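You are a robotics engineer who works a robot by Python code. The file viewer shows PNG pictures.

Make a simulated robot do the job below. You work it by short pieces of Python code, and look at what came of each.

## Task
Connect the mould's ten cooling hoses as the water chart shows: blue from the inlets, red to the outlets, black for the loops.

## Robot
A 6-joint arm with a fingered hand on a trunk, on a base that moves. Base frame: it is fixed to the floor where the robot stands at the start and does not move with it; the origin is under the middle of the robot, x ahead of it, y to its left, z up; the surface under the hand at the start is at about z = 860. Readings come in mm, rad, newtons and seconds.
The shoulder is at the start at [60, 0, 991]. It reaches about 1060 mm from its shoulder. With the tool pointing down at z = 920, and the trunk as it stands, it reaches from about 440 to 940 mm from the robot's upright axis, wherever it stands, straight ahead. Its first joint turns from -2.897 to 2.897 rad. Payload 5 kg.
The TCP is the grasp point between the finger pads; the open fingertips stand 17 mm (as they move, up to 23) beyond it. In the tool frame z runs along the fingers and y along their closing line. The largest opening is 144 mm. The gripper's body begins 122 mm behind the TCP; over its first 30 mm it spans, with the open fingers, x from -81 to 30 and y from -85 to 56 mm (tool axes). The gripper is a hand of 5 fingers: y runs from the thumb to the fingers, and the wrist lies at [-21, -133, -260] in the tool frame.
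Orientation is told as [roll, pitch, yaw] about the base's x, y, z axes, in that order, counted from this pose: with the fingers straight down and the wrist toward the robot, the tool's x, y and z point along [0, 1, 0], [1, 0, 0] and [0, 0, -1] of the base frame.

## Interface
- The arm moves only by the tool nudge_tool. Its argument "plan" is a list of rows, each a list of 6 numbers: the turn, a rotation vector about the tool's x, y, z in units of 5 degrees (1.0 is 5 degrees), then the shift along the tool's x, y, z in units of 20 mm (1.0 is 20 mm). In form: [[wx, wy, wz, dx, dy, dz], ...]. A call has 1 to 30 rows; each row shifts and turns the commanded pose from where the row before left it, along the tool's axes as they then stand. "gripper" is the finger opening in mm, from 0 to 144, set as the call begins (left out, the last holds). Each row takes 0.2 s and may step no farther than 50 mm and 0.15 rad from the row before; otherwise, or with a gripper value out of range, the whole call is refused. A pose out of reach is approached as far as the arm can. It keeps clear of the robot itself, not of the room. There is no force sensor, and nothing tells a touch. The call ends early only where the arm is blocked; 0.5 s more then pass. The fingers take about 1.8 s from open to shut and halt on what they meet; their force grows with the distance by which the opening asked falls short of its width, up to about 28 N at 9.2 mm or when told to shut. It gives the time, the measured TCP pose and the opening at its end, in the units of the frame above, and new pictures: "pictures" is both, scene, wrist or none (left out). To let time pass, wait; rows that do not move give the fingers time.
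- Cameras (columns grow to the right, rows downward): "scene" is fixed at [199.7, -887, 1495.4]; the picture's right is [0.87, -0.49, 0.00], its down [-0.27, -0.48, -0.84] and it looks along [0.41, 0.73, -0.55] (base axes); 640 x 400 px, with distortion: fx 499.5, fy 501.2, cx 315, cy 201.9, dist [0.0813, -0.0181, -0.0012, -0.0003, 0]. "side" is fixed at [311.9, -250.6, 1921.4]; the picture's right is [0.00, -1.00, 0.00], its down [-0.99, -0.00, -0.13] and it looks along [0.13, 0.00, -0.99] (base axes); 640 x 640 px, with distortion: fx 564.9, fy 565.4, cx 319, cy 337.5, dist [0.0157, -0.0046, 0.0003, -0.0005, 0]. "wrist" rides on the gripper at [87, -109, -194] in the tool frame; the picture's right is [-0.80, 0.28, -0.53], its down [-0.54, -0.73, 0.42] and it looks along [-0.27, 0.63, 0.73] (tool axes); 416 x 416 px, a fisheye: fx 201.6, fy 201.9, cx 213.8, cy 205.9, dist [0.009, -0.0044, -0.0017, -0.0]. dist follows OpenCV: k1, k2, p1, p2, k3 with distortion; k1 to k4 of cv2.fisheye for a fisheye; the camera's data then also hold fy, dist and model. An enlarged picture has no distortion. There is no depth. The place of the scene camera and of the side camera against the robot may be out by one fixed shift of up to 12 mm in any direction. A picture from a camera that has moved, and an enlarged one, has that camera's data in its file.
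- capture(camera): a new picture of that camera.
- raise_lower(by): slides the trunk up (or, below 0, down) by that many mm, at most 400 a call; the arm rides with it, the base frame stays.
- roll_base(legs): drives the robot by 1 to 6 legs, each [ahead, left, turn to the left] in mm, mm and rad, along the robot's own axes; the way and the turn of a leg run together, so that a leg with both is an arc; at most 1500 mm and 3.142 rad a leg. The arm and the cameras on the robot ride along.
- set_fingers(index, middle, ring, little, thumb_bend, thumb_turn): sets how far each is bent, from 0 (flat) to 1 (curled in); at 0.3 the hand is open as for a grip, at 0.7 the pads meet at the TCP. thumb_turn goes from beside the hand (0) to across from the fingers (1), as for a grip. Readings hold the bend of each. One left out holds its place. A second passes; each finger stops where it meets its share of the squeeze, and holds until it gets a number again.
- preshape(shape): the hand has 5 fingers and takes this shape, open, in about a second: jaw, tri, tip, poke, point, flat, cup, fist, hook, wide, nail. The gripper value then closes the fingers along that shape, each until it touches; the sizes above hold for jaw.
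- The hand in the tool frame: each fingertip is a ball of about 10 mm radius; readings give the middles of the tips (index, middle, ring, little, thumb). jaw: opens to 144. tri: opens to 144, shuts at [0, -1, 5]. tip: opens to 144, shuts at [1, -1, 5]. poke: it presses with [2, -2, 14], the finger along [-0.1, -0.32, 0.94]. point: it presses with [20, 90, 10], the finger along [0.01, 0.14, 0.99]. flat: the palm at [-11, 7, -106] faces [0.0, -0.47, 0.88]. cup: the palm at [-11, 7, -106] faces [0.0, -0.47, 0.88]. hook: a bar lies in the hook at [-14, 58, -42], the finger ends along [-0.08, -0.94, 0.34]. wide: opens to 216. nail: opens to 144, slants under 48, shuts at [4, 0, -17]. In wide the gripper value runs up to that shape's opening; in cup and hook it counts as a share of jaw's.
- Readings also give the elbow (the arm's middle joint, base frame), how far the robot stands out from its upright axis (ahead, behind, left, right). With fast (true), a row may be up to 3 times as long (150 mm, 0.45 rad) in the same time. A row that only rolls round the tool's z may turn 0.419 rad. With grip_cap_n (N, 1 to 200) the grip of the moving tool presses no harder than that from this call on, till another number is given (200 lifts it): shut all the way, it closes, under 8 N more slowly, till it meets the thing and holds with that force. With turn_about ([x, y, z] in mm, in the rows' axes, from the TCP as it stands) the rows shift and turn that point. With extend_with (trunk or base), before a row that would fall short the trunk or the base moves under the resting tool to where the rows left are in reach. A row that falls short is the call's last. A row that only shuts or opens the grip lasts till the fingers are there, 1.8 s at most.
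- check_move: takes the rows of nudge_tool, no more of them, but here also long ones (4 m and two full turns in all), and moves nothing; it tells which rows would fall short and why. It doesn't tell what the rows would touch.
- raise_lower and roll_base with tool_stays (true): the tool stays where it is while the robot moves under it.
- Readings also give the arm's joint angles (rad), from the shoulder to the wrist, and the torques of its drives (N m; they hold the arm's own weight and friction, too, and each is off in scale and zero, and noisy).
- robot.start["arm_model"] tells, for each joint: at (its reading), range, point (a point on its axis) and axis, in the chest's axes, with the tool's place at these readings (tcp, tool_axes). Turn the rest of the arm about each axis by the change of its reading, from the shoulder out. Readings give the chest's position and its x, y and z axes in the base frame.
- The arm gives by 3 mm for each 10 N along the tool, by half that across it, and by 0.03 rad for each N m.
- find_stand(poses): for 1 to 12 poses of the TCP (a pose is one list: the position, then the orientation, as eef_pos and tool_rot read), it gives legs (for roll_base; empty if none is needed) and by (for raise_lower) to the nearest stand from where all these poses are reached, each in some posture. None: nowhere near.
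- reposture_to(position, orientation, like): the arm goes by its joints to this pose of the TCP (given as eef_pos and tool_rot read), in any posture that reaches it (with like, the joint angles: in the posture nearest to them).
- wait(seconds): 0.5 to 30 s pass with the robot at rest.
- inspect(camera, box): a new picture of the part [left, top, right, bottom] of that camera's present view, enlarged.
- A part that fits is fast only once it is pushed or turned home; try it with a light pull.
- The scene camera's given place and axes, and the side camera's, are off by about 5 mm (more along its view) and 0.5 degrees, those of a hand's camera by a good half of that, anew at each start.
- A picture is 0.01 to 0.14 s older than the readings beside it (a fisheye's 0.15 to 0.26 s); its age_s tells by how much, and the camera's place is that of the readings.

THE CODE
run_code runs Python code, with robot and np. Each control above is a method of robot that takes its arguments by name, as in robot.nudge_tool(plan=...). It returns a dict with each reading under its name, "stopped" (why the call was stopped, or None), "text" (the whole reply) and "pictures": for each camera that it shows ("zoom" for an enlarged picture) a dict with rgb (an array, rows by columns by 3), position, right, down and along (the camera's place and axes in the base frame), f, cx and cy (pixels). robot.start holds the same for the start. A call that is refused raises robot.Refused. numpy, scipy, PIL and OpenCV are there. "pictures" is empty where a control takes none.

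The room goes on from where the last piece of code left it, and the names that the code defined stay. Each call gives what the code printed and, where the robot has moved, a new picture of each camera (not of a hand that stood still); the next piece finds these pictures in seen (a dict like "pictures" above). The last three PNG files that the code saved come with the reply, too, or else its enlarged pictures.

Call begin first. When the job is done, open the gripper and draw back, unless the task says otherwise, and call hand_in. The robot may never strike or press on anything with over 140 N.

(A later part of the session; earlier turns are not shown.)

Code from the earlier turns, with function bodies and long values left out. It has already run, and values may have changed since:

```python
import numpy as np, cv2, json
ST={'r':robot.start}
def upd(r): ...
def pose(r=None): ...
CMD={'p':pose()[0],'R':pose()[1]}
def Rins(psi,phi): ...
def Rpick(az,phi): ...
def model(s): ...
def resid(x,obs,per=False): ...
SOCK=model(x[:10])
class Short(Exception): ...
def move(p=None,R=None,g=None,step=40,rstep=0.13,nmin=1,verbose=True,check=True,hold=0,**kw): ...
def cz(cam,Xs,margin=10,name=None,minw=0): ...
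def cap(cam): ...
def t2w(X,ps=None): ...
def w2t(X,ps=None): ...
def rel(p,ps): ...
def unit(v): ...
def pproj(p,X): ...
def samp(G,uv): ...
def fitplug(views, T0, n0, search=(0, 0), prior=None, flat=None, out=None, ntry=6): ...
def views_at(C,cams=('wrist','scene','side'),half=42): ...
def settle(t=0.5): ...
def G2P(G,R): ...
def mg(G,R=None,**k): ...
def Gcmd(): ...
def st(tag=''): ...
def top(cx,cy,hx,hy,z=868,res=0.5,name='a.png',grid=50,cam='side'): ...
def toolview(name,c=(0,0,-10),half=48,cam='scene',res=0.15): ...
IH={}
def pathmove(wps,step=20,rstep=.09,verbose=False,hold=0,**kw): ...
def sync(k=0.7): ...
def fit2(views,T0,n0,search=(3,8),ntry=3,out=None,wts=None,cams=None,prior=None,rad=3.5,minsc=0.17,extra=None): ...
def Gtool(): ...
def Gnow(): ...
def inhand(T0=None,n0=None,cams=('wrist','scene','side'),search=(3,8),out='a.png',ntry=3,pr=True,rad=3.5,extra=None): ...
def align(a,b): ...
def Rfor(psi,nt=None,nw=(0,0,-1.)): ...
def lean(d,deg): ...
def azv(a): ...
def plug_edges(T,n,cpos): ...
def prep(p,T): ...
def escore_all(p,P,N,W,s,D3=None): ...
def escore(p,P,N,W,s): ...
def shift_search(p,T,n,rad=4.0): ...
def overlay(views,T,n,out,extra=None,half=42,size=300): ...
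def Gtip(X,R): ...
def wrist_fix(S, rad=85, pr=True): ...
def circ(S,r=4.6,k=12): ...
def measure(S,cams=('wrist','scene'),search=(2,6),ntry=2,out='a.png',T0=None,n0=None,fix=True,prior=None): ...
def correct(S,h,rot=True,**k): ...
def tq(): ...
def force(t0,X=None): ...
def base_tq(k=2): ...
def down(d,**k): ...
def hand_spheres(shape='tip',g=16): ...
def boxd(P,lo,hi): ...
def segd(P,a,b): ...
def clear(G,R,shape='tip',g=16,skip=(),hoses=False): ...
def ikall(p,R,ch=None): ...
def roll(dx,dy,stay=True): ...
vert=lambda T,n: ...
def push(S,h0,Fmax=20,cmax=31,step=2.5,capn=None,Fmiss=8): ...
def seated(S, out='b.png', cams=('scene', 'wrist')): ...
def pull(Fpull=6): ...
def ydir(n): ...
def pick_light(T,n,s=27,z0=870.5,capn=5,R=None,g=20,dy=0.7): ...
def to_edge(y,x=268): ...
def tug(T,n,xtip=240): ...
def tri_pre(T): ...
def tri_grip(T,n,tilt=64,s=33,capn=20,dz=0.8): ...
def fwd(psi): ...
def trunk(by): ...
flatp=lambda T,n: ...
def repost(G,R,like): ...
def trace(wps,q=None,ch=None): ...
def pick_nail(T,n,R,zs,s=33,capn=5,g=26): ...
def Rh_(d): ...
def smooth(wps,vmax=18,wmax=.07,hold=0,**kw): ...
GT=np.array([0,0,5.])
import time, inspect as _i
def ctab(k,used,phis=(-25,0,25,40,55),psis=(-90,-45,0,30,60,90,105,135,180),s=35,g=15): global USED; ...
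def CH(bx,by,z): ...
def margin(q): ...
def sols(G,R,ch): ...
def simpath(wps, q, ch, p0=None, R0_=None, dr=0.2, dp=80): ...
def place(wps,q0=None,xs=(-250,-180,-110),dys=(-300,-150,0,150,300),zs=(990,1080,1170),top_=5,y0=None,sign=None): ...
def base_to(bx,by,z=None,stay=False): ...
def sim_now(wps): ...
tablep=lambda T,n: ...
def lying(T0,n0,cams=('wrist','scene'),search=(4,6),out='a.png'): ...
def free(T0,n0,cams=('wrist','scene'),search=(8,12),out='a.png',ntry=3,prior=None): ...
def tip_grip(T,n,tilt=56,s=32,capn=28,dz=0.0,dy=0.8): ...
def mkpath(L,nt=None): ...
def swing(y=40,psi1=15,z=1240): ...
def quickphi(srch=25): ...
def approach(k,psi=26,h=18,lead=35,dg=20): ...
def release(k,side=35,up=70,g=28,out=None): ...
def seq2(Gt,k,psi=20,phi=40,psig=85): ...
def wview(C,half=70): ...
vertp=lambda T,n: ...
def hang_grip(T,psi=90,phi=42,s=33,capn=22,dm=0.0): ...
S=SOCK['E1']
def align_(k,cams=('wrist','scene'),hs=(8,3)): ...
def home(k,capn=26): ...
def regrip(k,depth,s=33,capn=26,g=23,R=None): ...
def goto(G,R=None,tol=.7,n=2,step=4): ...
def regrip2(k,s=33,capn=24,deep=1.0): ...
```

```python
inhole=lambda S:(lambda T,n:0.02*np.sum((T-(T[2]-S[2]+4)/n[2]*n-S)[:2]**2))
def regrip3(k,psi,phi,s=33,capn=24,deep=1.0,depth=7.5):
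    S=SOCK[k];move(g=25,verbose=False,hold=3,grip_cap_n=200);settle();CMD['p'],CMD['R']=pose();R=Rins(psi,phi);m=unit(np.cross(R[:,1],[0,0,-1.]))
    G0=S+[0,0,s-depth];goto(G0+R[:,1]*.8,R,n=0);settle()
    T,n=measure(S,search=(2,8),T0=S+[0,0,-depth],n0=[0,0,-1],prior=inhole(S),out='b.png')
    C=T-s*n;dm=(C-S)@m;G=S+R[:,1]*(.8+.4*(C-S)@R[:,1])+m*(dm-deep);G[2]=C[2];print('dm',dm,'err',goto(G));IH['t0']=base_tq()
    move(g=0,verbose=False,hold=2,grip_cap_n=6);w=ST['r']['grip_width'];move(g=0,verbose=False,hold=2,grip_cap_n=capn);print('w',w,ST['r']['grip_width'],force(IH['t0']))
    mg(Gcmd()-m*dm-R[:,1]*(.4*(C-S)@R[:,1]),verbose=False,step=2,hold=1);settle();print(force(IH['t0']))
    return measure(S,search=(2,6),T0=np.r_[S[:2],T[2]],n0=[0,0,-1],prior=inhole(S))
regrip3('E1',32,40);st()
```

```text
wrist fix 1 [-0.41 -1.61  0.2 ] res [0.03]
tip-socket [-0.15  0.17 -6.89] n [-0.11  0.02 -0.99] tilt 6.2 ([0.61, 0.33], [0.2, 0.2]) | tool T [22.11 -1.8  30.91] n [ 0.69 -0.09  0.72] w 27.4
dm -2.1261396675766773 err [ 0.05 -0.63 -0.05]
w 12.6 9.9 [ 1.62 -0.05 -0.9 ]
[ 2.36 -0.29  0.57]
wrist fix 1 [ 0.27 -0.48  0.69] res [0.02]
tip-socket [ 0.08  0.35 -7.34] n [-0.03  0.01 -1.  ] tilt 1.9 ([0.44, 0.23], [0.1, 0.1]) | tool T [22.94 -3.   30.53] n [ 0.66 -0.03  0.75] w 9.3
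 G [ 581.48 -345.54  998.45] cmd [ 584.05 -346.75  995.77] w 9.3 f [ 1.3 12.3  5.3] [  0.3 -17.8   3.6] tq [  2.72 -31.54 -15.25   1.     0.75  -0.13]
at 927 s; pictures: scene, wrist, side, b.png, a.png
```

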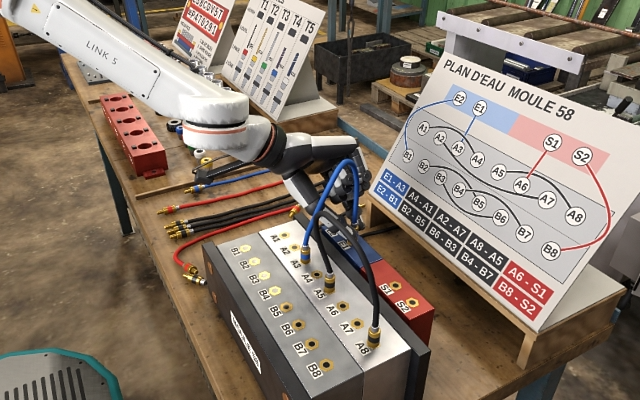

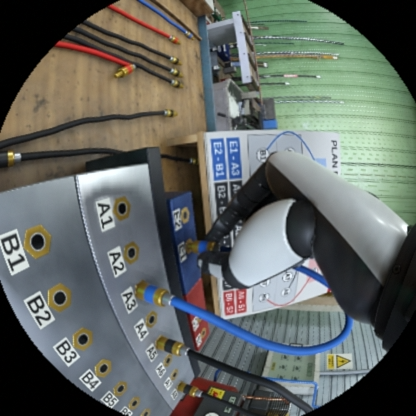

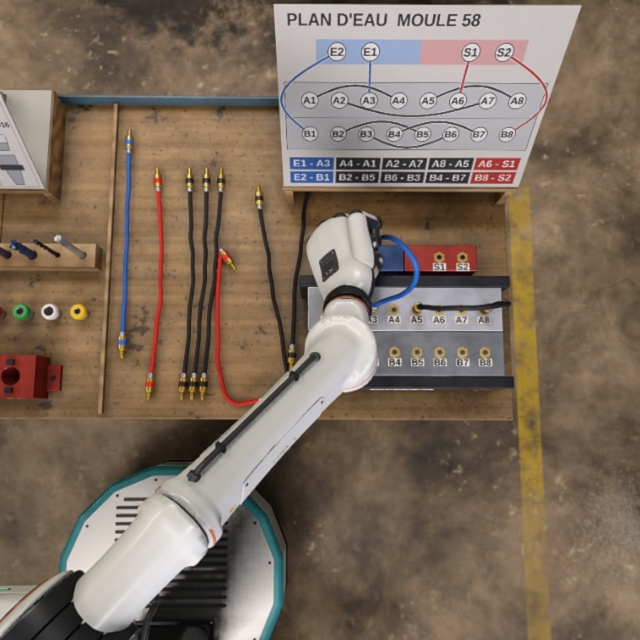

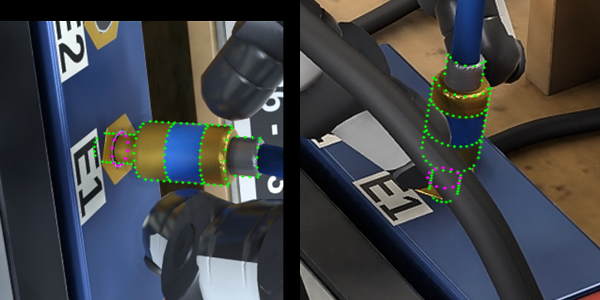

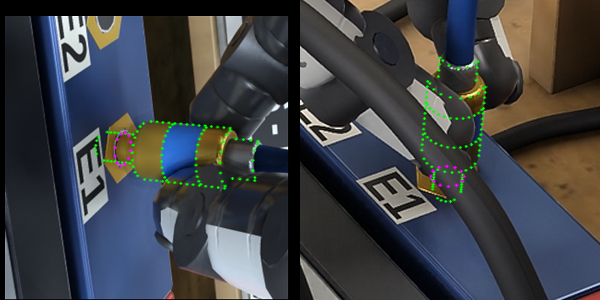

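```python
def shift(d,hold=1,**k):
    d=np.array(d,float);row=list(map(float,np.r_[0,0,0,CMD['R'].T@d/20]));r=upd(robot.nudge_tool(plan=[row]+[[0]*6]*hold,**k));CMD['p']=CMD['p']+d
    if r['stopped']: CMD['p'],CMD['R']=pose();raise Short('STOPPED '+str(r['stopped']))
def down(d,**k): shift([0,0,-d],**k)
def push(S,h0,Fmax=20,cmax=31,step=2.5,capn=None,Fmiss=8,gain=.5):
    if capn: move(g=0,verbose=False,hold=2,grip_cap_n=capn)
    t0=base_tq();G0=Gnow();zc0=CMD['p'][2];IH['t0']=t0;IH['z0']=pose()[0][2];IH['zc0']=zc0;IH['h0']=h0;log=[];e=np.zeros(2);IH['hit']=None
    while zc0-CMD['p'][2]-h0<cmax-3:
        shift([e[0],e[1],-step]);F=force(t0);c=zc0-CMD['p'][2]-h0;G=Gnow();a=G0[2]-G[2]-h0;e=np.clip((G0-G)[:2]*gain,-.8,.8)*(np.abs(G0-G)[:2]>.4)
        log.append('%.1f/%.1f F(%.0f,%.0f,%.0f) xy(%.1f,%.1f) w%.1f'%(c,a,*F,*(G-G0)[:2],ST['r']['grip_width']))
        if a<4 and F[2]>Fmiss: log.append('MISS?');IH['hit']='miss';break
        if a>13.3 and F[2]>9: IH['hit']='home';break
        if F[2]>Fmax: IH['hit']='force';break
        if ST['r']['grip_width']<1: IH['hit']='lost';break
        if c>8: step=2.0
    print('\n'.join(log),IH['hit'])
push(S,-7.3,capn=27);seated(S)
```

```text
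9.8/7.6 F(1,0,2) xy(0.1,-0.0) w9.3
11.8/7.9 F(-1,1,5) xy(1.2,-0.9) w9.4
13.8/8.6 F(1,-0,6) xy(0.5,-1.4) w9.4
15.8/9.4 F(1,-1,8) xy(0.8,-1.5) w9.4
17.8/10.2 F(3,-2,9) xy(-1.0,1.2) w9.4
19.8/10.3 F(1,-1,12) xy(-0.6,0.7) w9.4
21.8/11.3 F(1,-1,13) xy(0.3,-0.3) w9.4
23.8/11.7 F(-0,-1,15) xy(0.4,-0.3) w9.4
25.8/15.4 F(1,-1,12) xy(0.5,0.4) w9.4 home
depth by view {'scene': (5.75, 0.27), 'wrist': (14.5, 0.48)}
at 933 s; pictures: scene, wrist, side, b.png
```

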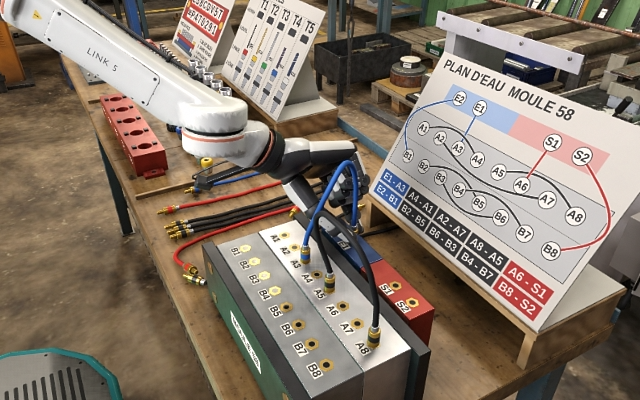

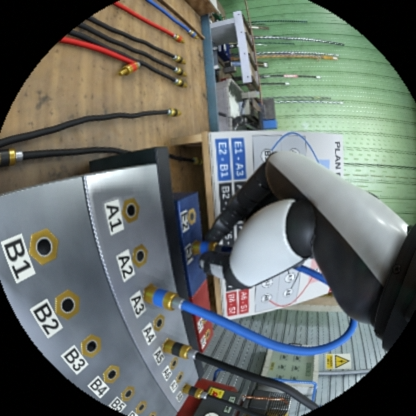

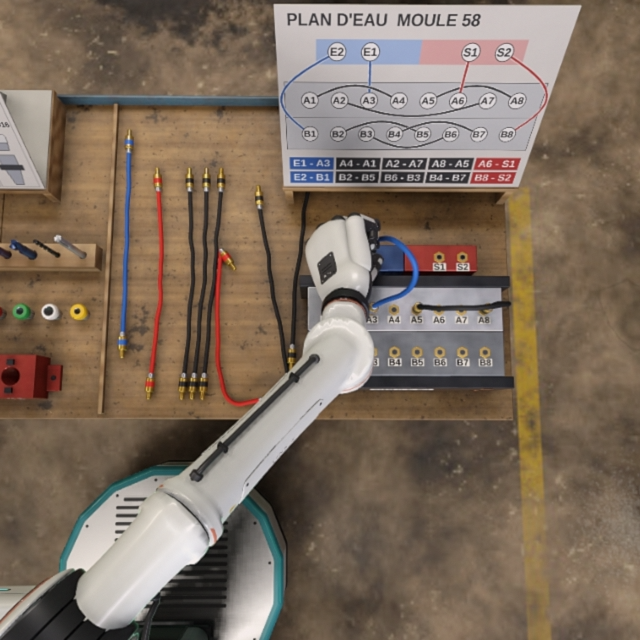

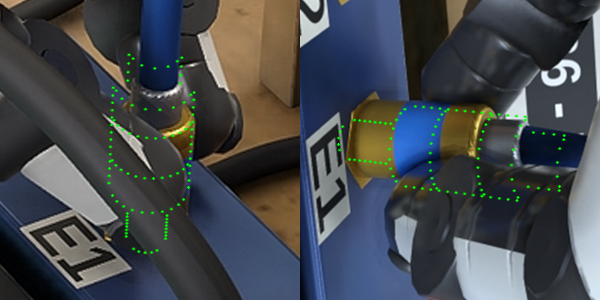

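```python
ok=pull();print(ok)
if ok:
    release('E1',side=60,up=70);seated(S,cams=('wrist','scene'));p=cz('scene',[[400,-250,971],[600,-250,1150],[400,-560,971],[600,-560,1100]],10,'a.png')
```

```text
pull 0.2 F8 | 0.4 F5 | 0.6 F2 | 0.8 F-1 | 1.0 F-2 | 1.6 F-6 | 2.0 F-8
True
depth by view {'wrist': (13.75, 0.61), 'scene': (12.75, 0.41)}
at 943 s; pictures: scene, wrist, side, b.png, a.png
```

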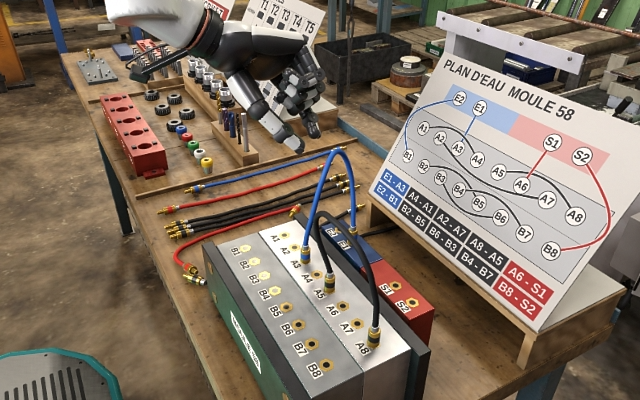

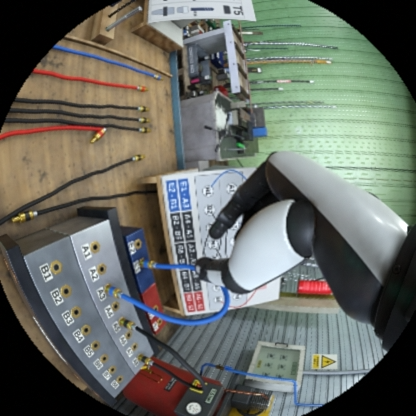

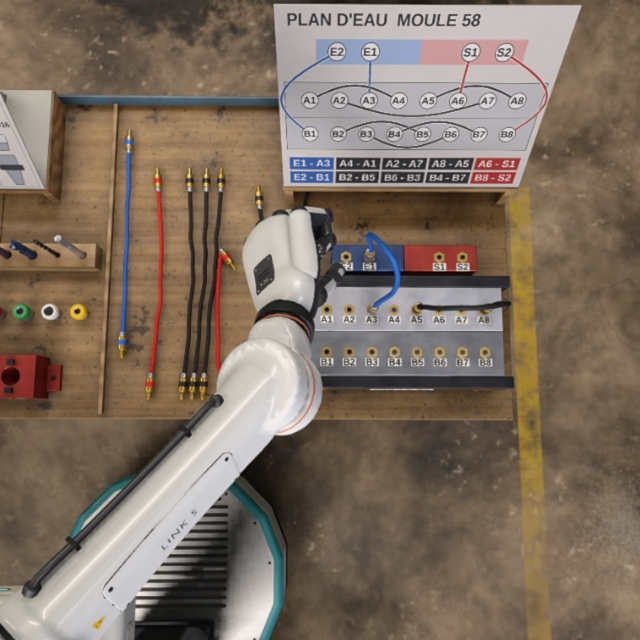

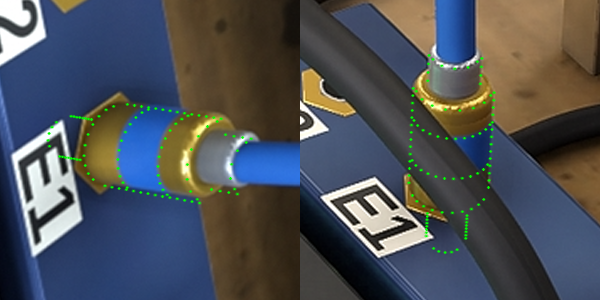

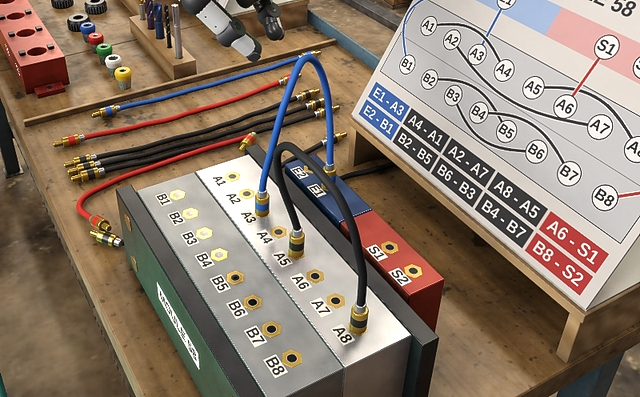

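```python
def to_pick(T0,n0=(-1,0,0),base=None,dy=0,g=22,search=(5,8)):
    T0=np.array(T0,float);n0=unit(n0);R=Rpick(np.degrees(np.arctan2(n0[1],n0[0])),90);G=T0-27*n0+R[:,1]*dy
    G0=Gcmd();W=[([min(G0[0],430),max(G0[1],-130),max(G0[2],1150)],None),([400,(max(G0[1],-130)+G[1])/2,1100],Rins(70,20)),([G[0],G[1],990],R)]
    if base is not None: base_to(*base,True)
    assert sim_now(W+[([G[0],G[1],870],R),([262,G[1],870],R)]);smooth(W,vmax=40,wmax=.12,gripper=g,grip_cap_n=200)
    mg([G[0],G[1],925],verbose=False,step=25);settle();sync()
    return lying(T0,n0,search=search)
base_to(-235,60,1150,True)
T,n=to_pick([339,52,868])
if min(IH['sc'] if 0 else [1])>0:
    n=unit([n[0],n[1],0]);ok=pick_light(T,n,g=20);print(ok)
    if ok: to_edge(T[1],x=264)
```

```text
base [-236.0, 63.0, 0.001] None [0.485, 0.44, 0.0, 1.517, -2.283, -0.457, 1.403]
chest [-233.9, 60.6, 1151.9] G [ 535.54 -268.67 1141.34] q [ 0.48  0.42  1.49 -2.34 -0.5   1.49]
sim margin 0.31 s6 0.30 [ 0.3   0.5   2.01 -2.07 -1.17  1.06]
lying [340.23  53.74 868.23] [-1.    0.06 -0.02] ([0.42, 0.39], [0.3, 0.8])
down [367.06  52.43 873.5 ] F [-0.94  0.74  6.43] w 20.2
closed w 9.9 lifted w 9.3 [366.68  52.25 877.15]
True
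edge w 9.3
at 968 s; pictures: scene, wrist, side, a.png
```

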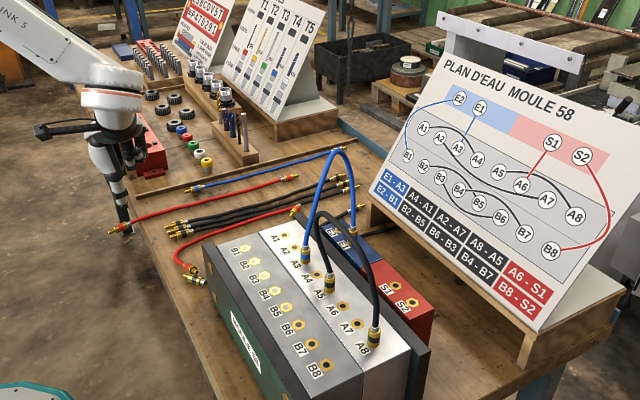

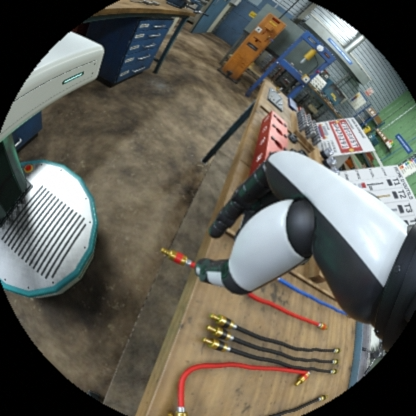

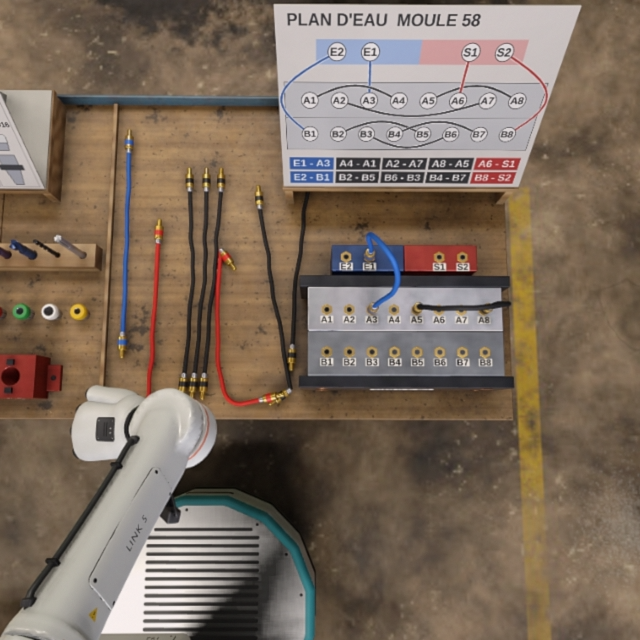

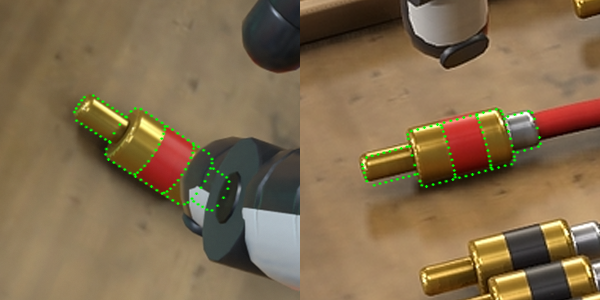

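```python
def regrasp(Tg,ng=(-1,0,-.25),s=30,tilt=56,search=(10,12)):
    Tg=np.array(Tg,float);smooth([(Tg+[55,0,65],Rpick(180,62))],vmax=30,wmax=.12);settle();sync()
    T,n=free(Tg,ng,search=search,out='b.png')
    if min(IH['sc'])<.35 or T[0]>250: print('not gripping');return T,n,False
    T,n=tip_grip(T,n,tilt=tilt,s=s);return T,n,True
T,n,ok=regrasp([239,53,851])
```

```text
plug [237.3   56.91 851.06] [-0.98  0.02 -0.21] droop 12 ([0.52, 0.56], [0.1, 0.2])
clear {'table': 7, 'rack': 40, 'mould': 120}
err [1.27 2.8  0.29]
w 10.8 10.2 [0.7, 13.4, 6.1] [-0.3, -18.0, 4.4]
tip [237.71  60.05 852.8 ] n [-0.98  0.01 -0.2 ] ([0.45, 0.35], [0.0, 0.1]) | tool T [24.19  0.11 25.26] n [ 0.7  -0.02  0.71] phi 44.4 s 31.0 off [ 2.27  3.01 -2.14] w 10.2
at 976 s; pictures: scene, wrist, side, b.png, a.png
```

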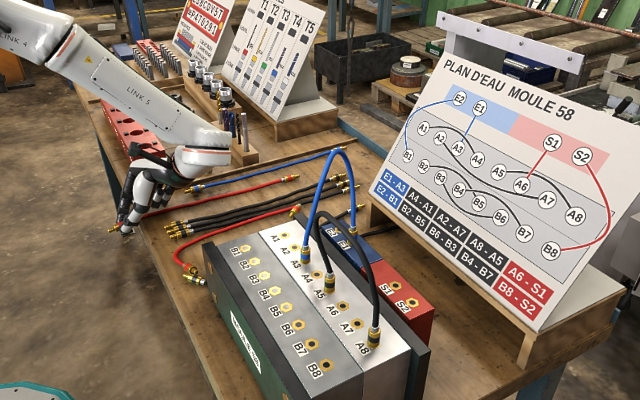

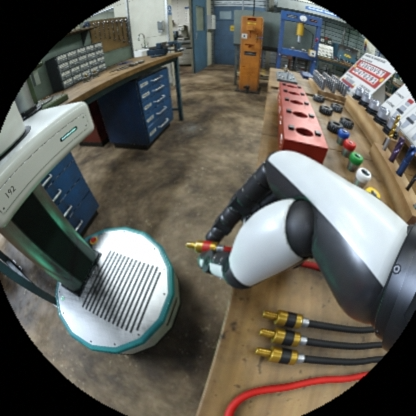

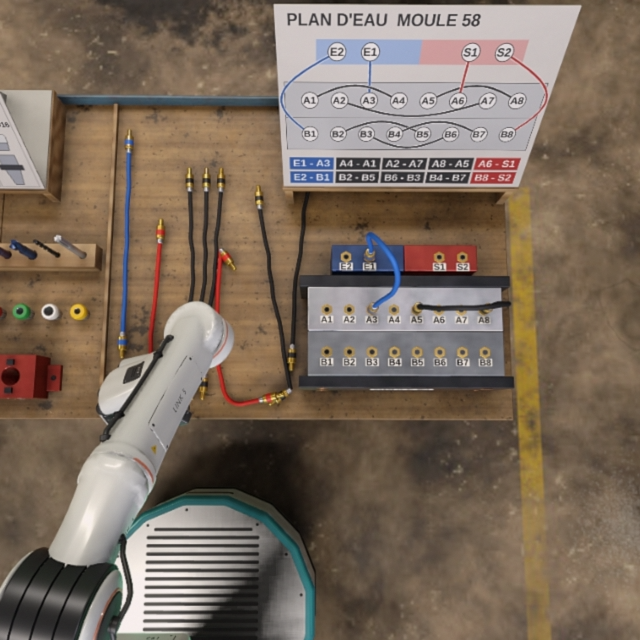

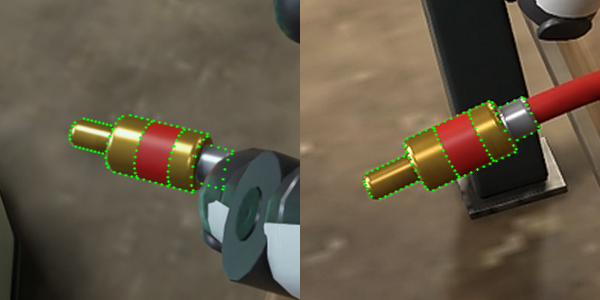

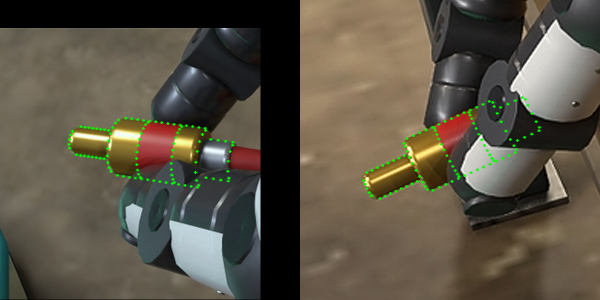

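```python
def ntf(p): return np.array([np.sin(np.radians(p)),0,np.cos(np.radians(p))])
def swingA():
    y=max(Gcmd()[1],20)
    W=[(Gcmd()+[10,0,40],CMD['R'])]+mkpath([([320,y-10,980],88,-2,76),([360,40,1110],72,-28,72),([410,40,1210],58,-70,68)],ntf(40))
    W+=mkpath([([450,30,1230],44,-100,85),([500,0,1240],30,-150,60),([540,-40,1250],20,-182,40)],ntf(77))
    return W
def swingB(): return mkpath([([540,-110,1290],22,180,36),([540,-130,1300],26,152,40)],ntf(98))
W=swingA();assert sim_now(W+swingB())
smooth(W,vmax=18,wmax=.06);settle()
IH['n']=ntf(90);IH['T']=GT+32*IH['n']
inhand(search=(3,25),ntry=5,cams=('wrist','scene','side'));st()
```

```text
sim margin 0.18 s6 0.84 [ 0.09  0.71  1.75  1.   -2.15 -1.16]
tip [ 561.15  -40.95 1221.22] n [ 0.55 -0.11 -0.83] ([0.2, 0.45, 0.3], [0.5, 1.4, 1.0]) | tool T [33.62 -1.52 11.49] n [ 0.95 -0.13  0.27] phi 74.3 s 31.7 off [ 1.26  4.25 -2.41] w 9.2
 G [ 540.84  -41.42 1246.01] cmd [ 540.  -40. 1250.] w 9.2 f [ 2.2 13.3  6.1] [  2.1 -16.6   4.7] tq [  1.61 -26.37 -15.12  -1.78  -2.77  -0.22]
at 995 s; pictures: scene, wrist, side, a.png
```

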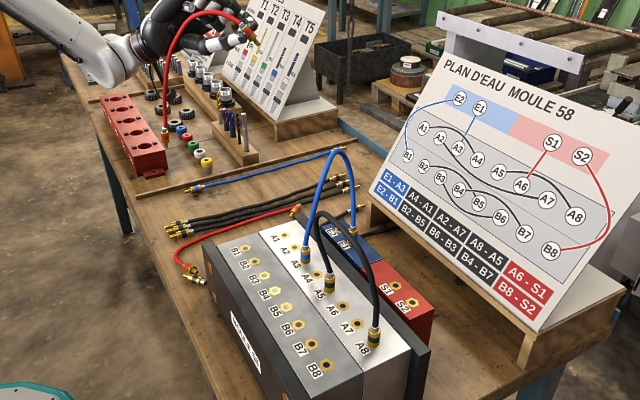

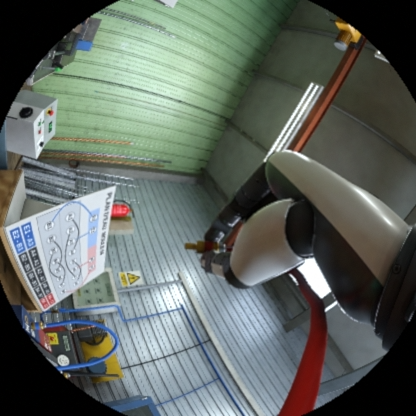

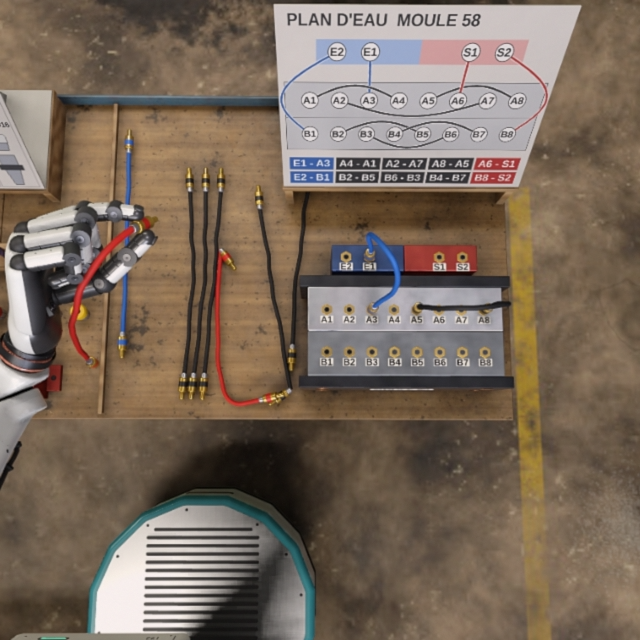

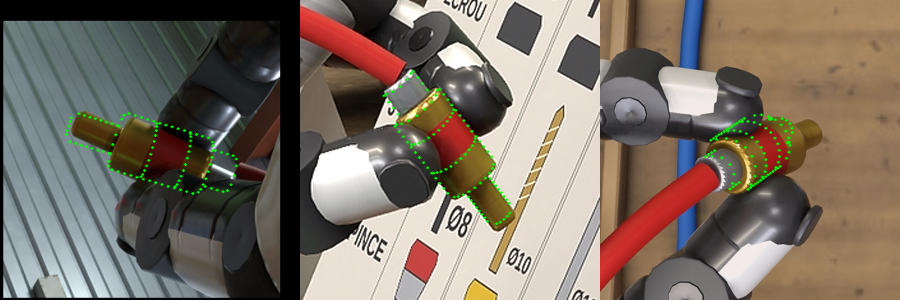

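```python
def fitphi(phis=(25,50,75,100),cams=('wrist','scene','side'),s=32,out='a.png'):
    pm,Rm=pose();V=views_at(Gnow()+6*(Rm@ntf(55)),cams,half=42);best=None
    for p in V: prep(p,Gnow())
    res=[]
    for ph in phis:
        n0=Rm@ntf(ph);T0=Gnow()+s*n0-Rm[:,1]*.5
        T,n,sc=fitplug(V,T0,n0,search=(2.5,13),ntry=2);res.append((sum(sc),T,n))
    res.sort(key=lambda a:-a[0]);T,n,sc=fit2(V,res[0][1],res[0][2],search=(1,3),ntry=1,out=out)
    IH['T']=w2t(T);IH['n']=n@Rm;IH['sc']=sc[0];g=Gtool();s_=(IH['T']-g)@IH['n'];ph=np.degrees(np.arctan2(IH['n'][0],IH['n'][2]))
    print('phi %.1f s %.1f ny %.2f'%(ph,s_,IH['n'][1]),'off',IH['T']-s_*IH['n']-g,sc,'w',ST['r']['grip_width'],'lean az %.0f deg %.0f'%(np.degrees(np.arctan2(-n[1],-n[0])),np.degrees(np.arccos(-n[2]))));return ph
t=time.time();fitphi();print(time.time()-t)
```

```text
phi 44.3 s 29.9 ny -0.08 off [-0.81  2.73  1.1 ] ([0.42, 0.53, 0.46], [0.1, 0.3, 0.2]) w 9.2 lean az 138 deg 56
23.48842692375183
at 999 s; pictures: a.png
```

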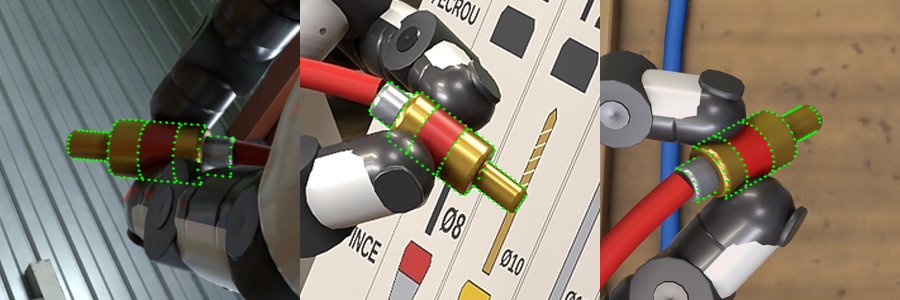

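```python
W=[([540,-130,1280],mkpath([([0,0,0],24,128,75)])[0][1])]
assert sim_now(W);smooth(W,vmax=20,wmax=.06);settle()
for c_ in (13,10):
    move(g=0,verbose=False,hold=4,grip_cap_n=c_);settle();T,n=inhand(search=(2,14),ntry=3,cams=('wrist','side'))
    ph=np.degrees(np.arctan2(IH['n'][0],IH['n'][2]))
    if ph<32: break
move(g=0,verbose=False,hold=2,grip_cap_n=22);st()
```

```text
sim margin 0.57 s6 1.74 [ 0.16  0.5   1.99  0.61 -1.75 -1.24]
tip [ 560.82 -156.94 1282.32] n [ 0.63 -0.77  0.1 ] ([0.43, 0.54], [0.3, 0.9]) | tool T [12.48 -0.8  34.91] n [0.4  0.02 0.91] phi 23.8 s 31.9 off [ 0.1   1.28 -0.07] w 6.4
 G [ 541.14 -132.75 1276.97] cmd [ 540. -130. 1280.] w 6.1 f [ 4.4 13.4  6.3] [ -0.9 -16.6   4. ] tq [  2.3  -26.13 -15.04  -0.29  -2.31  -0.33]
at 1013 s; pictures: scene, wrist, side, a.png
```

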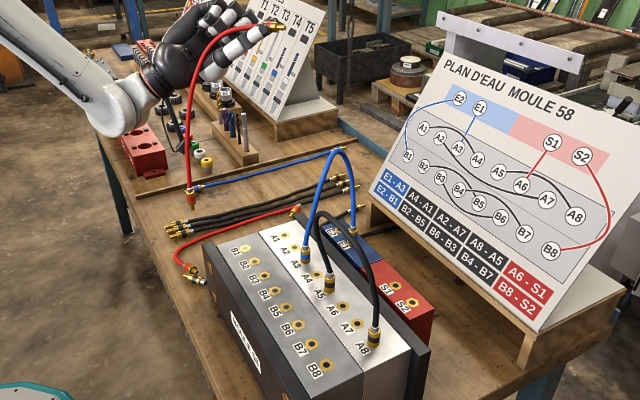

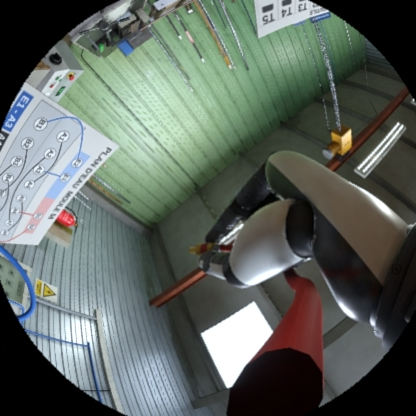

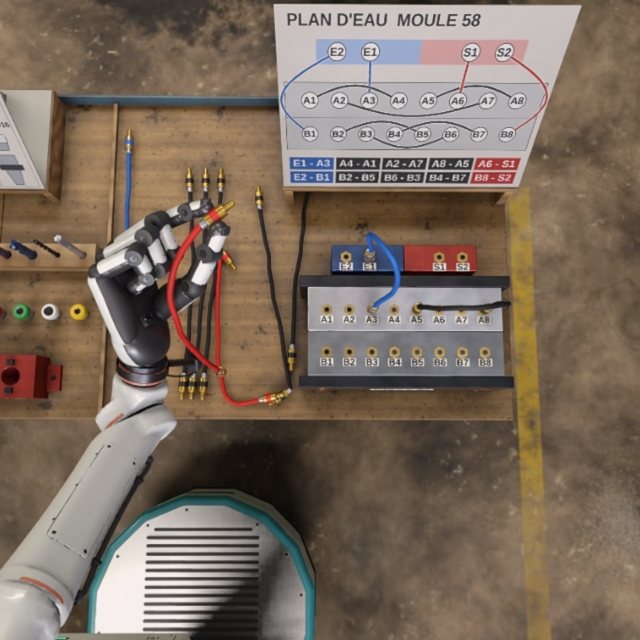

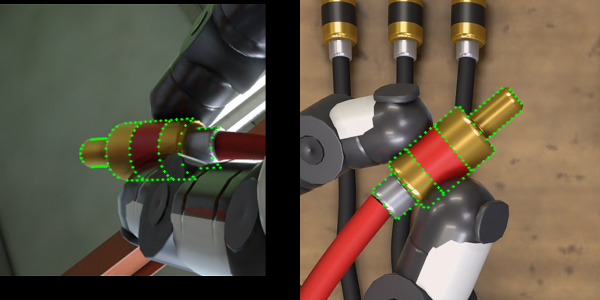

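```python
def upright():
    W=mkpath([([540,-130,1280],25,140,72),([540,-140,1260],26,162,45),([530,-160,1230],26,175,22)])
    assert sim_now(W);smooth(W,vmax=18,wmax=.07);settle();inhand(search=(3,14),ntry=3,cams=('wrist','scene'));st()
upright()
S=SOCK['A6'];Rf=Rfor(8);Gf=Gtip(S+[0,0,18],Rf);Rl=Rfor(8,None,lean(azv(178),15))
W=[(Gcmd(),CMD['R']),([400,-300,1230],Rfor(20,None,lean(azv(178),20))),([390,Gf[1],1200],Rl),([390,Gf[1],1050],Rl),(Gf+[-30,0,14],Rl),(Gf,Rf),(Gf+[0,0,-32],Rf)]
print([clear(*w) for w in W]);sim_now(W)
r=place(W,xs=(-200,-140,-80),dys=(0,70,140),zs=(1110,1175),y0=30)
```

```text
sim margin 0.49 s6 0.30 [ 0.39  0.18  1.7  -1.97 -0.39  1.38]
tip [ 540.79 -167.29 1198.15] n [ 0.34 -0.15 -0.93] ([0.49, 0.47], [0.3, 1.0]) | tool T [10.92 -3.11 36.7 ] n [ 0.31 -0.07  0.95] phi 18.3 s 33.9 off [0.15 1.   0.02] w 6.0
 G [ 528.5  -162.69 1229.39] cmd [ 530. -160. 1230.] w 6.0 f [ 4.8 12.   5.3] [ -4.5 -15.6   3.9] tq [  1.76 -23.75 -18.84   1.08   1.55  -0.31]
[{'mould': 247, 'manifold': 267, 'A3': 267}, {'A3': 227, 'mould': 238, 'A5': 251}, {'A5': 201, 'mould': 209, 'A8': 213}, {'mould': 59, 'A5': 86, 'A8': 106}, {'A5': 37, 'mould': 46, 'A8': 70}, {'A5': 30, 'mould': 37, 'manifold': 60}, {'mould': 5, 'A5': 21, 'manifold': 44}]
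sim margin 0.52 s6 0.39 [ 0.76  0.89  1.02 -2.31 -0.73  1.92]
  0.53 base(-200,100,1175) m0.53 s6 0.62 [ 0.49  0.16  1.79 -1.74 -0.46  1.14] [ 0.83  0.93  1.01 -2.23 -0.75  1.8 ]
  0.51 base(-140,170,1175) m0.51 s6 0.83 [ 0.68  0.12  1.82 -1.65 -0.66  1.08] [ 0.96  1.    0.89 -2.17 -0.89  1.76]
  0.49 base(-200,100,1110) m0.49 s6 0.69 [ 0.49  0.12  1.67 -2.02 -0.54  1.49] [ 0.83  0.88  0.95 -2.29 -0.86  1.95]
  0.41 base(-140,170,1110) m0.41 s6 0.89 [ 0.68  0.09  1.71 -1.85 -0.72  1.35] [ 0.96  0.95  0.82 -2.21 -1.01  1.9 ]
  0.41 base(-200,30,1175) m0.41 s6 0.48 [ 0.35  0.08  1.88 -1.78 -0.32  1.16] [ 0.76  0.77  1.3  -2.18 -0.6   1.69]
at 1020 s; pictures: scene, wrist, side, a.png
```

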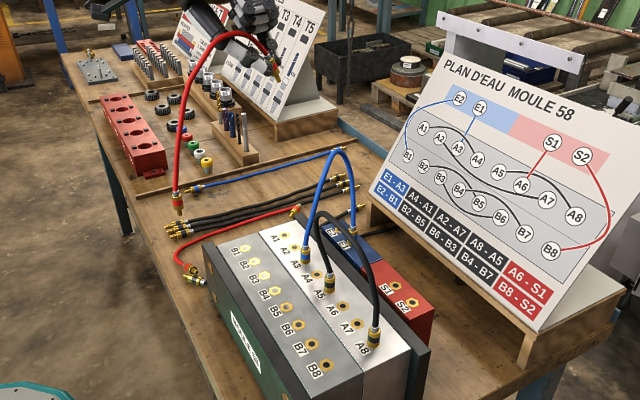

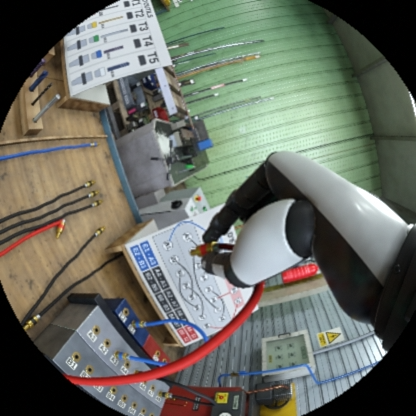

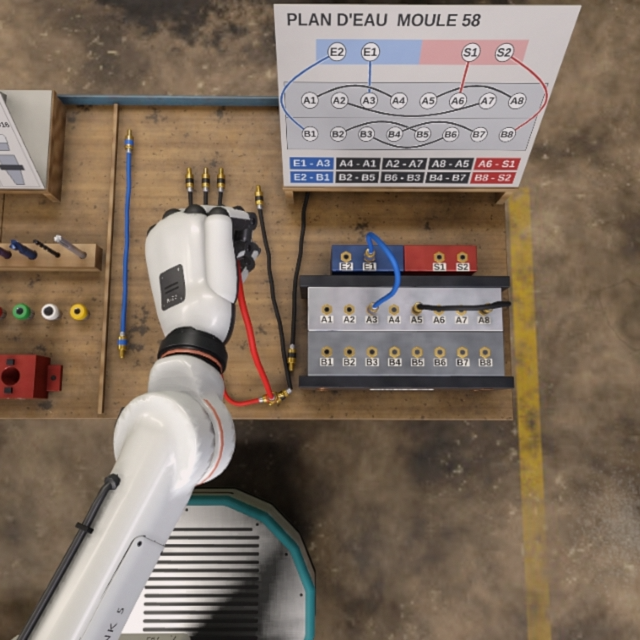

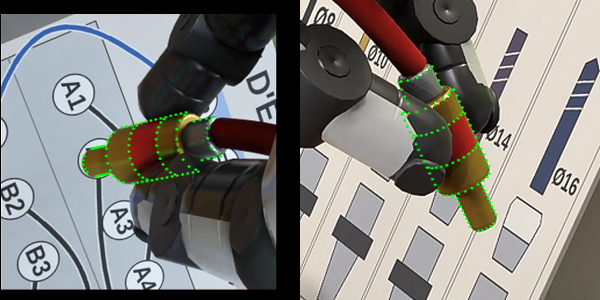

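```python
move(g=0,verbose=False,hold=2,grip_cap_n=18);st()
base_to(-185,70,1175,True);st()
W1=W[1:4];assert sim_now(W[1:]);smooth(W1,vmax=20,wmax=.05);settle();inhand(search=(3,10),ntry=3,cams=('wrist','scene'));st()
```

```text
G [ 529.47 -165.07 1230.28] cmd [ 530. -160. 1230.] w 4.6 f [ 1.3 13.5  6.4] [ -6.3 -17.1   4. ] tq [  1.94 -23.89 -19.31   0.93   1.56  -0.21]
base [-182.2, 67.3, 0.0] None [0.447, 0.075, 0.0, 1.871, -1.763, -0.417, 1.155]
chest [-183.0, 67.8, 1172.0] G [ 528.64 -165.08 1230.45] q [ 0.45  0.07  1.87 -1.76 -0.41  1.16]
 G [ 528.64 -165.08 1230.45] cmd [ 530.02 -162.1  1229.71] w 4.3 f [ 1.3 12.6  5.9] [ -6.3 -17.1   4. ] tq [  1.59 -20.67 -19.25   1.1    0.96  -0.26]
sim margin 0.44 s6 0.58 [ 0.82  0.81  1.22 -2.18 -0.67  1.69]
tip [ 401.85 -469.85 1019.05] n [ 0.36 -0.12 -0.92] ([0.42, 0.5], [0.1, 0.4]) | tool T [ 3.87  0.41 38.59] n [0.19 0.03 0.98] phi 10.9 s 34.3 off [-0.34  2.26  0.  ] w 4.2
 G [ 387.35 -465.69 1049.91] cmd [ 390.   -462.85 1050.  ] w 4.2 f [ 1.3 12.6  5.9] [ -5.9 -18.2   4. ] tq [  1.75 -28.48 -16.27   1.86  -0.18  -0.29]
at 1036 s; pictures: scene, wrist, side, a.png
```

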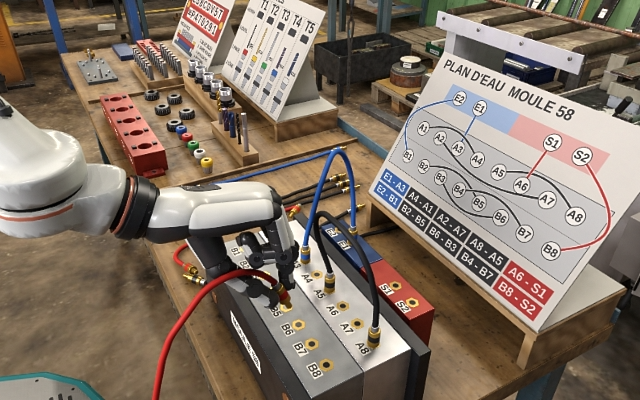

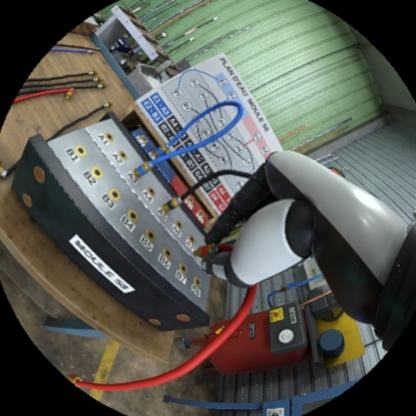

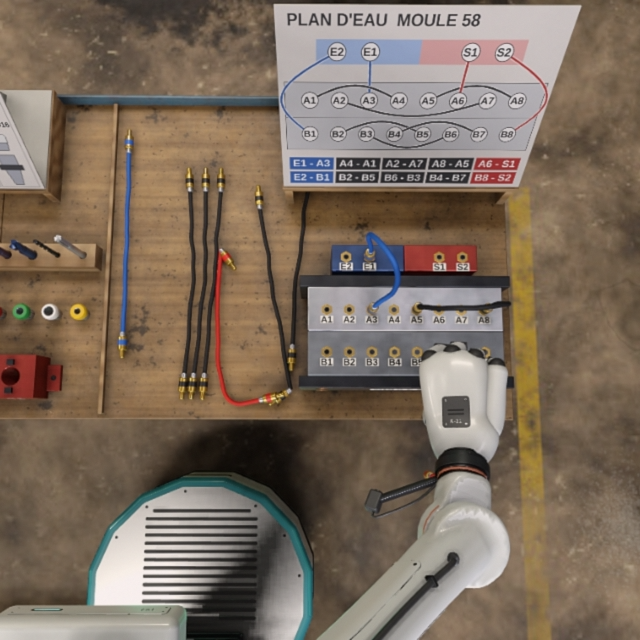

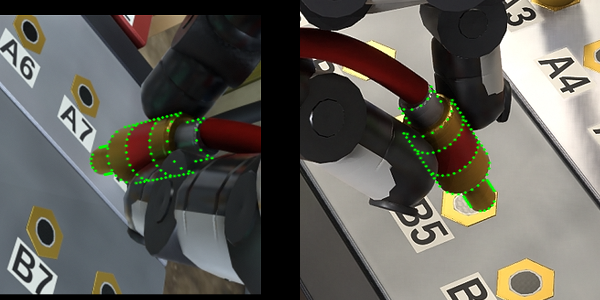

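```python
Rf=Rfor(8);Gf=Gtip(S+[0,0,16],Rf)
W=[(Gf+[-40,0,10],Rfor(8,None,lean(azv(178),8))),(Gf,Rf)];print([clear(*w) for w in W]);assert sim_now(W)
t0=base_tq();smooth(W,vmax=10,wmax=.04);settle();sync();measure(S,search=(3,8),ntry=3);st()
```

```text
[{'A5': 32, 'mould': 45, 'A8': 72}, {'A5': 26, 'mould': 36, 'manifold': 59}]
sim margin 0.52 s6 0.78 [ 0.81  0.89  0.95 -2.34 -0.99  2.12]
wrist fix 5 [-0.68  0.08  0.58] res [0.21 0.07 0.09 0.11 0.12]
tip-socket [ 0.99 -0.09 17.22] n [ 0.01  0.01 -1.  ] tilt 1.0 ([0.44, 0.47], [0.1, 0.1]) | tool T [ 3.67 -0.76 37.72] n [0.19 0.04 0.98] w 4.1
 G [ 489.53 -462.06 1021.29] cmd [ 491.28 -459.94 1021.3 ] w 4.1 f [ 1.3 12.6  5.9] [ -4.7 -17.9   5.1] tq [  0.65 -36.66 -18.44   1.8    2.25  -0.31]
at 1042 s; pictures: scene, wrist, side, a.png
```

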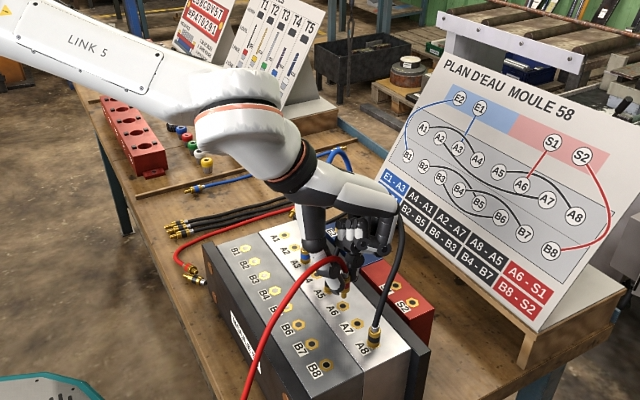

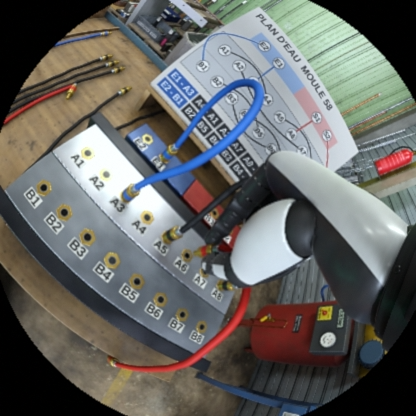

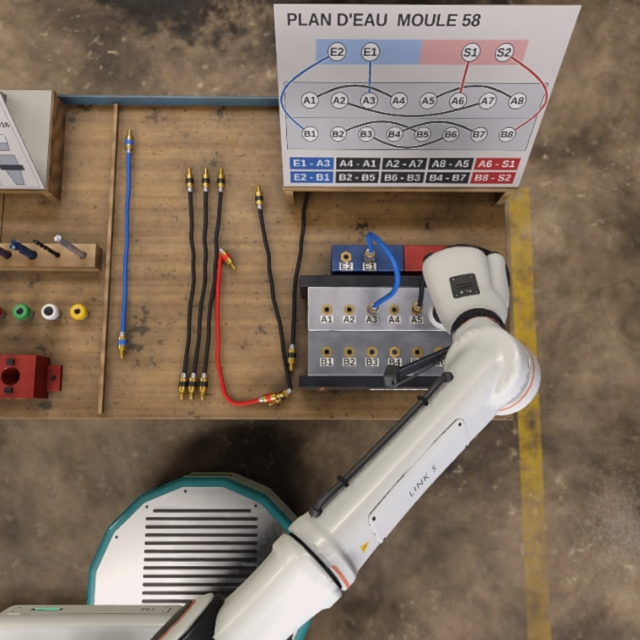

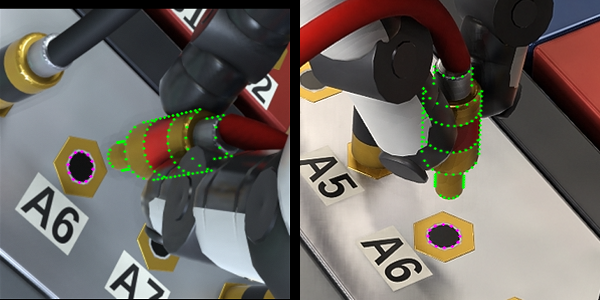

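```python
correct(S,3.5,rot=False,step=5);settle();T,n=measure(S,search=(2,5))
if np.hypot(*(T-S)[:2])<2 and -n[2]>.997 and min(IH['sc'])>.3:
    correct(S,2,rot=False);push(S,2,capn=24)
    if IH['hit']=='home': ok=pull();print(ok);settle()
    seated(S);st()
```

```text
wrist fix 4 [ 0.21 -0.84  0.3 ] res [0.25 0.07 0.11 0.13]
tip-socket [ 0.2  -0.24  3.86] n [ 0.02  0.01 -1.  ] tilt 1.4 ([0.4, 0.44], [0.1, 0.1]) | tool T [ 4.86 -0.73 36.43] n [0.2  0.04 0.98] w 4.1
0.5/1.1 F(1,-1,0) xy(2.0,1.4) w2.8
3.0/2.8 F(2,1,2) xy(1.2,1.3) w2.7
5.5/5.4 F(2,1,3) xy(2.1,1.4) w2.8
8.0/7.5 F(3,2,5) xy(1.5,-1.2) w2.9
10.5/9.1 F(4,2,4) xy(1.3,1.5) w2.9
12.5/9.3 F(5,2,6) xy(1.0,1.4) w3.0
14.5/9.7 F(5,3,9) xy(1.2,-0.8) w3.0
16.5/9.8 F(5,3,10) xy(1.1,-0.8) w3.0
18.5/10.9 F(6,3,12) xy(0.1,0.2) w3.2
20.5/11.9 F(5,4,15) xy(0.5,-0.5) w3.2
22.5/12.4 F(6,3,17) xy(0.4,-0.2) w3.2
24.5/12.4 F(6,3,18) xy(1.1,0.0) w3.3
26.5/13.1 F(7,4,20) xy(1.4,-0.3) w3.3 force
depth by view {'scene': (11.0, 0.32), 'wrist': (10.5, 0.35)}
 G [ 486.62 -463.88  992.32] cmd [ 484.11 -461.57  977.22] w 3.3 f [ 2.  11.9  5.5] [ -6.2 -17.5   4.3] tq [  7.4  -18.49  -6.46  -2.27  -0.35  -0.82]
at 1053 s; pictures: scene, wrist, side, a.png, b.png
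```

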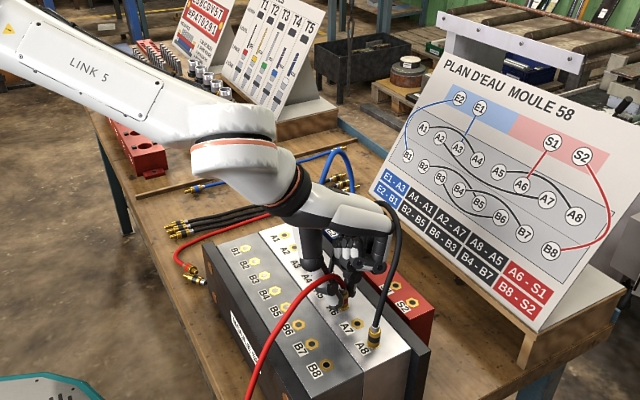

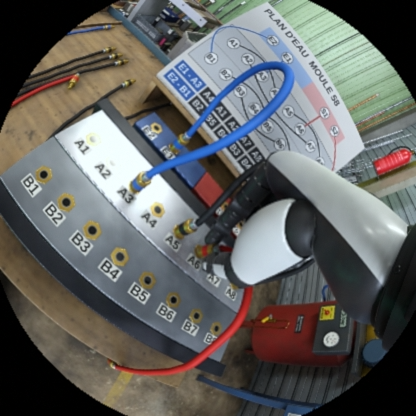

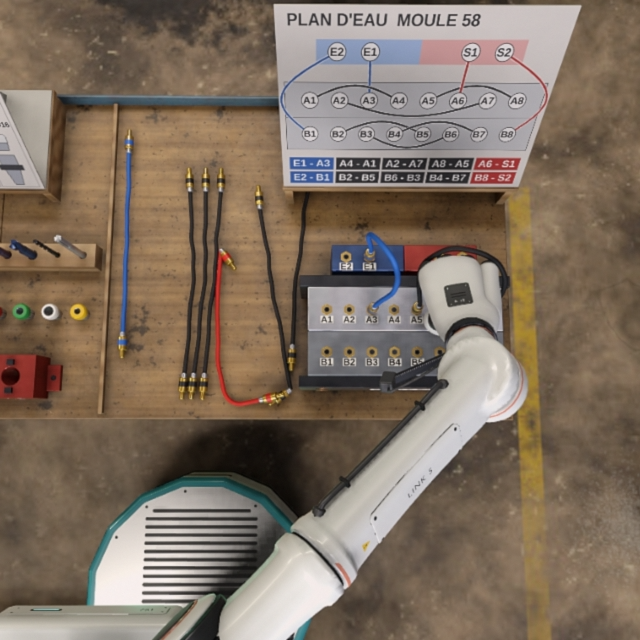

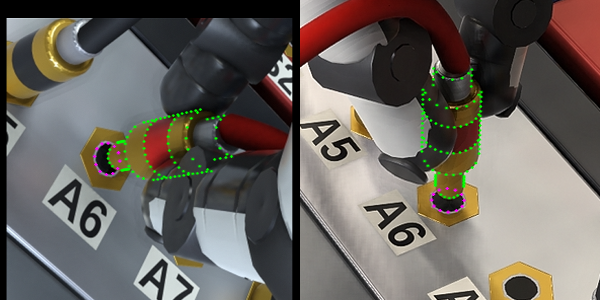

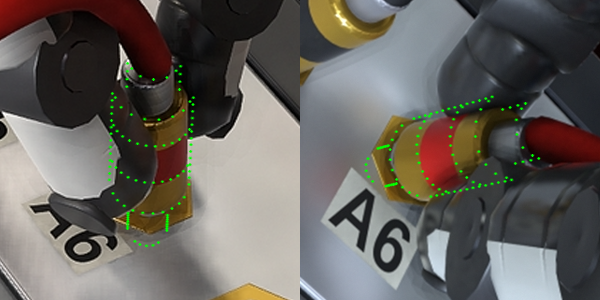

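```python
def depth_now(): return IH['z0']-pose()[0][2]-IH['h0']
for i in range(4):
    shift([1.5,0.3,0]);F=force(IH['t0']);print(round(depth_now(),1),F,Gnow())
    if depth_now()>15.3 or F[0]<1.5: break
settle();seated(S)
```

```text
16.6 [ 7.59  1.91 14.84] [ 486.3  -463.07  988.72]
depth by view {'scene': (14.25, 0.31), 'wrist': (14.75, 0.39)}
at 1054 s; pictures: scene, wrist, side, b.png
```

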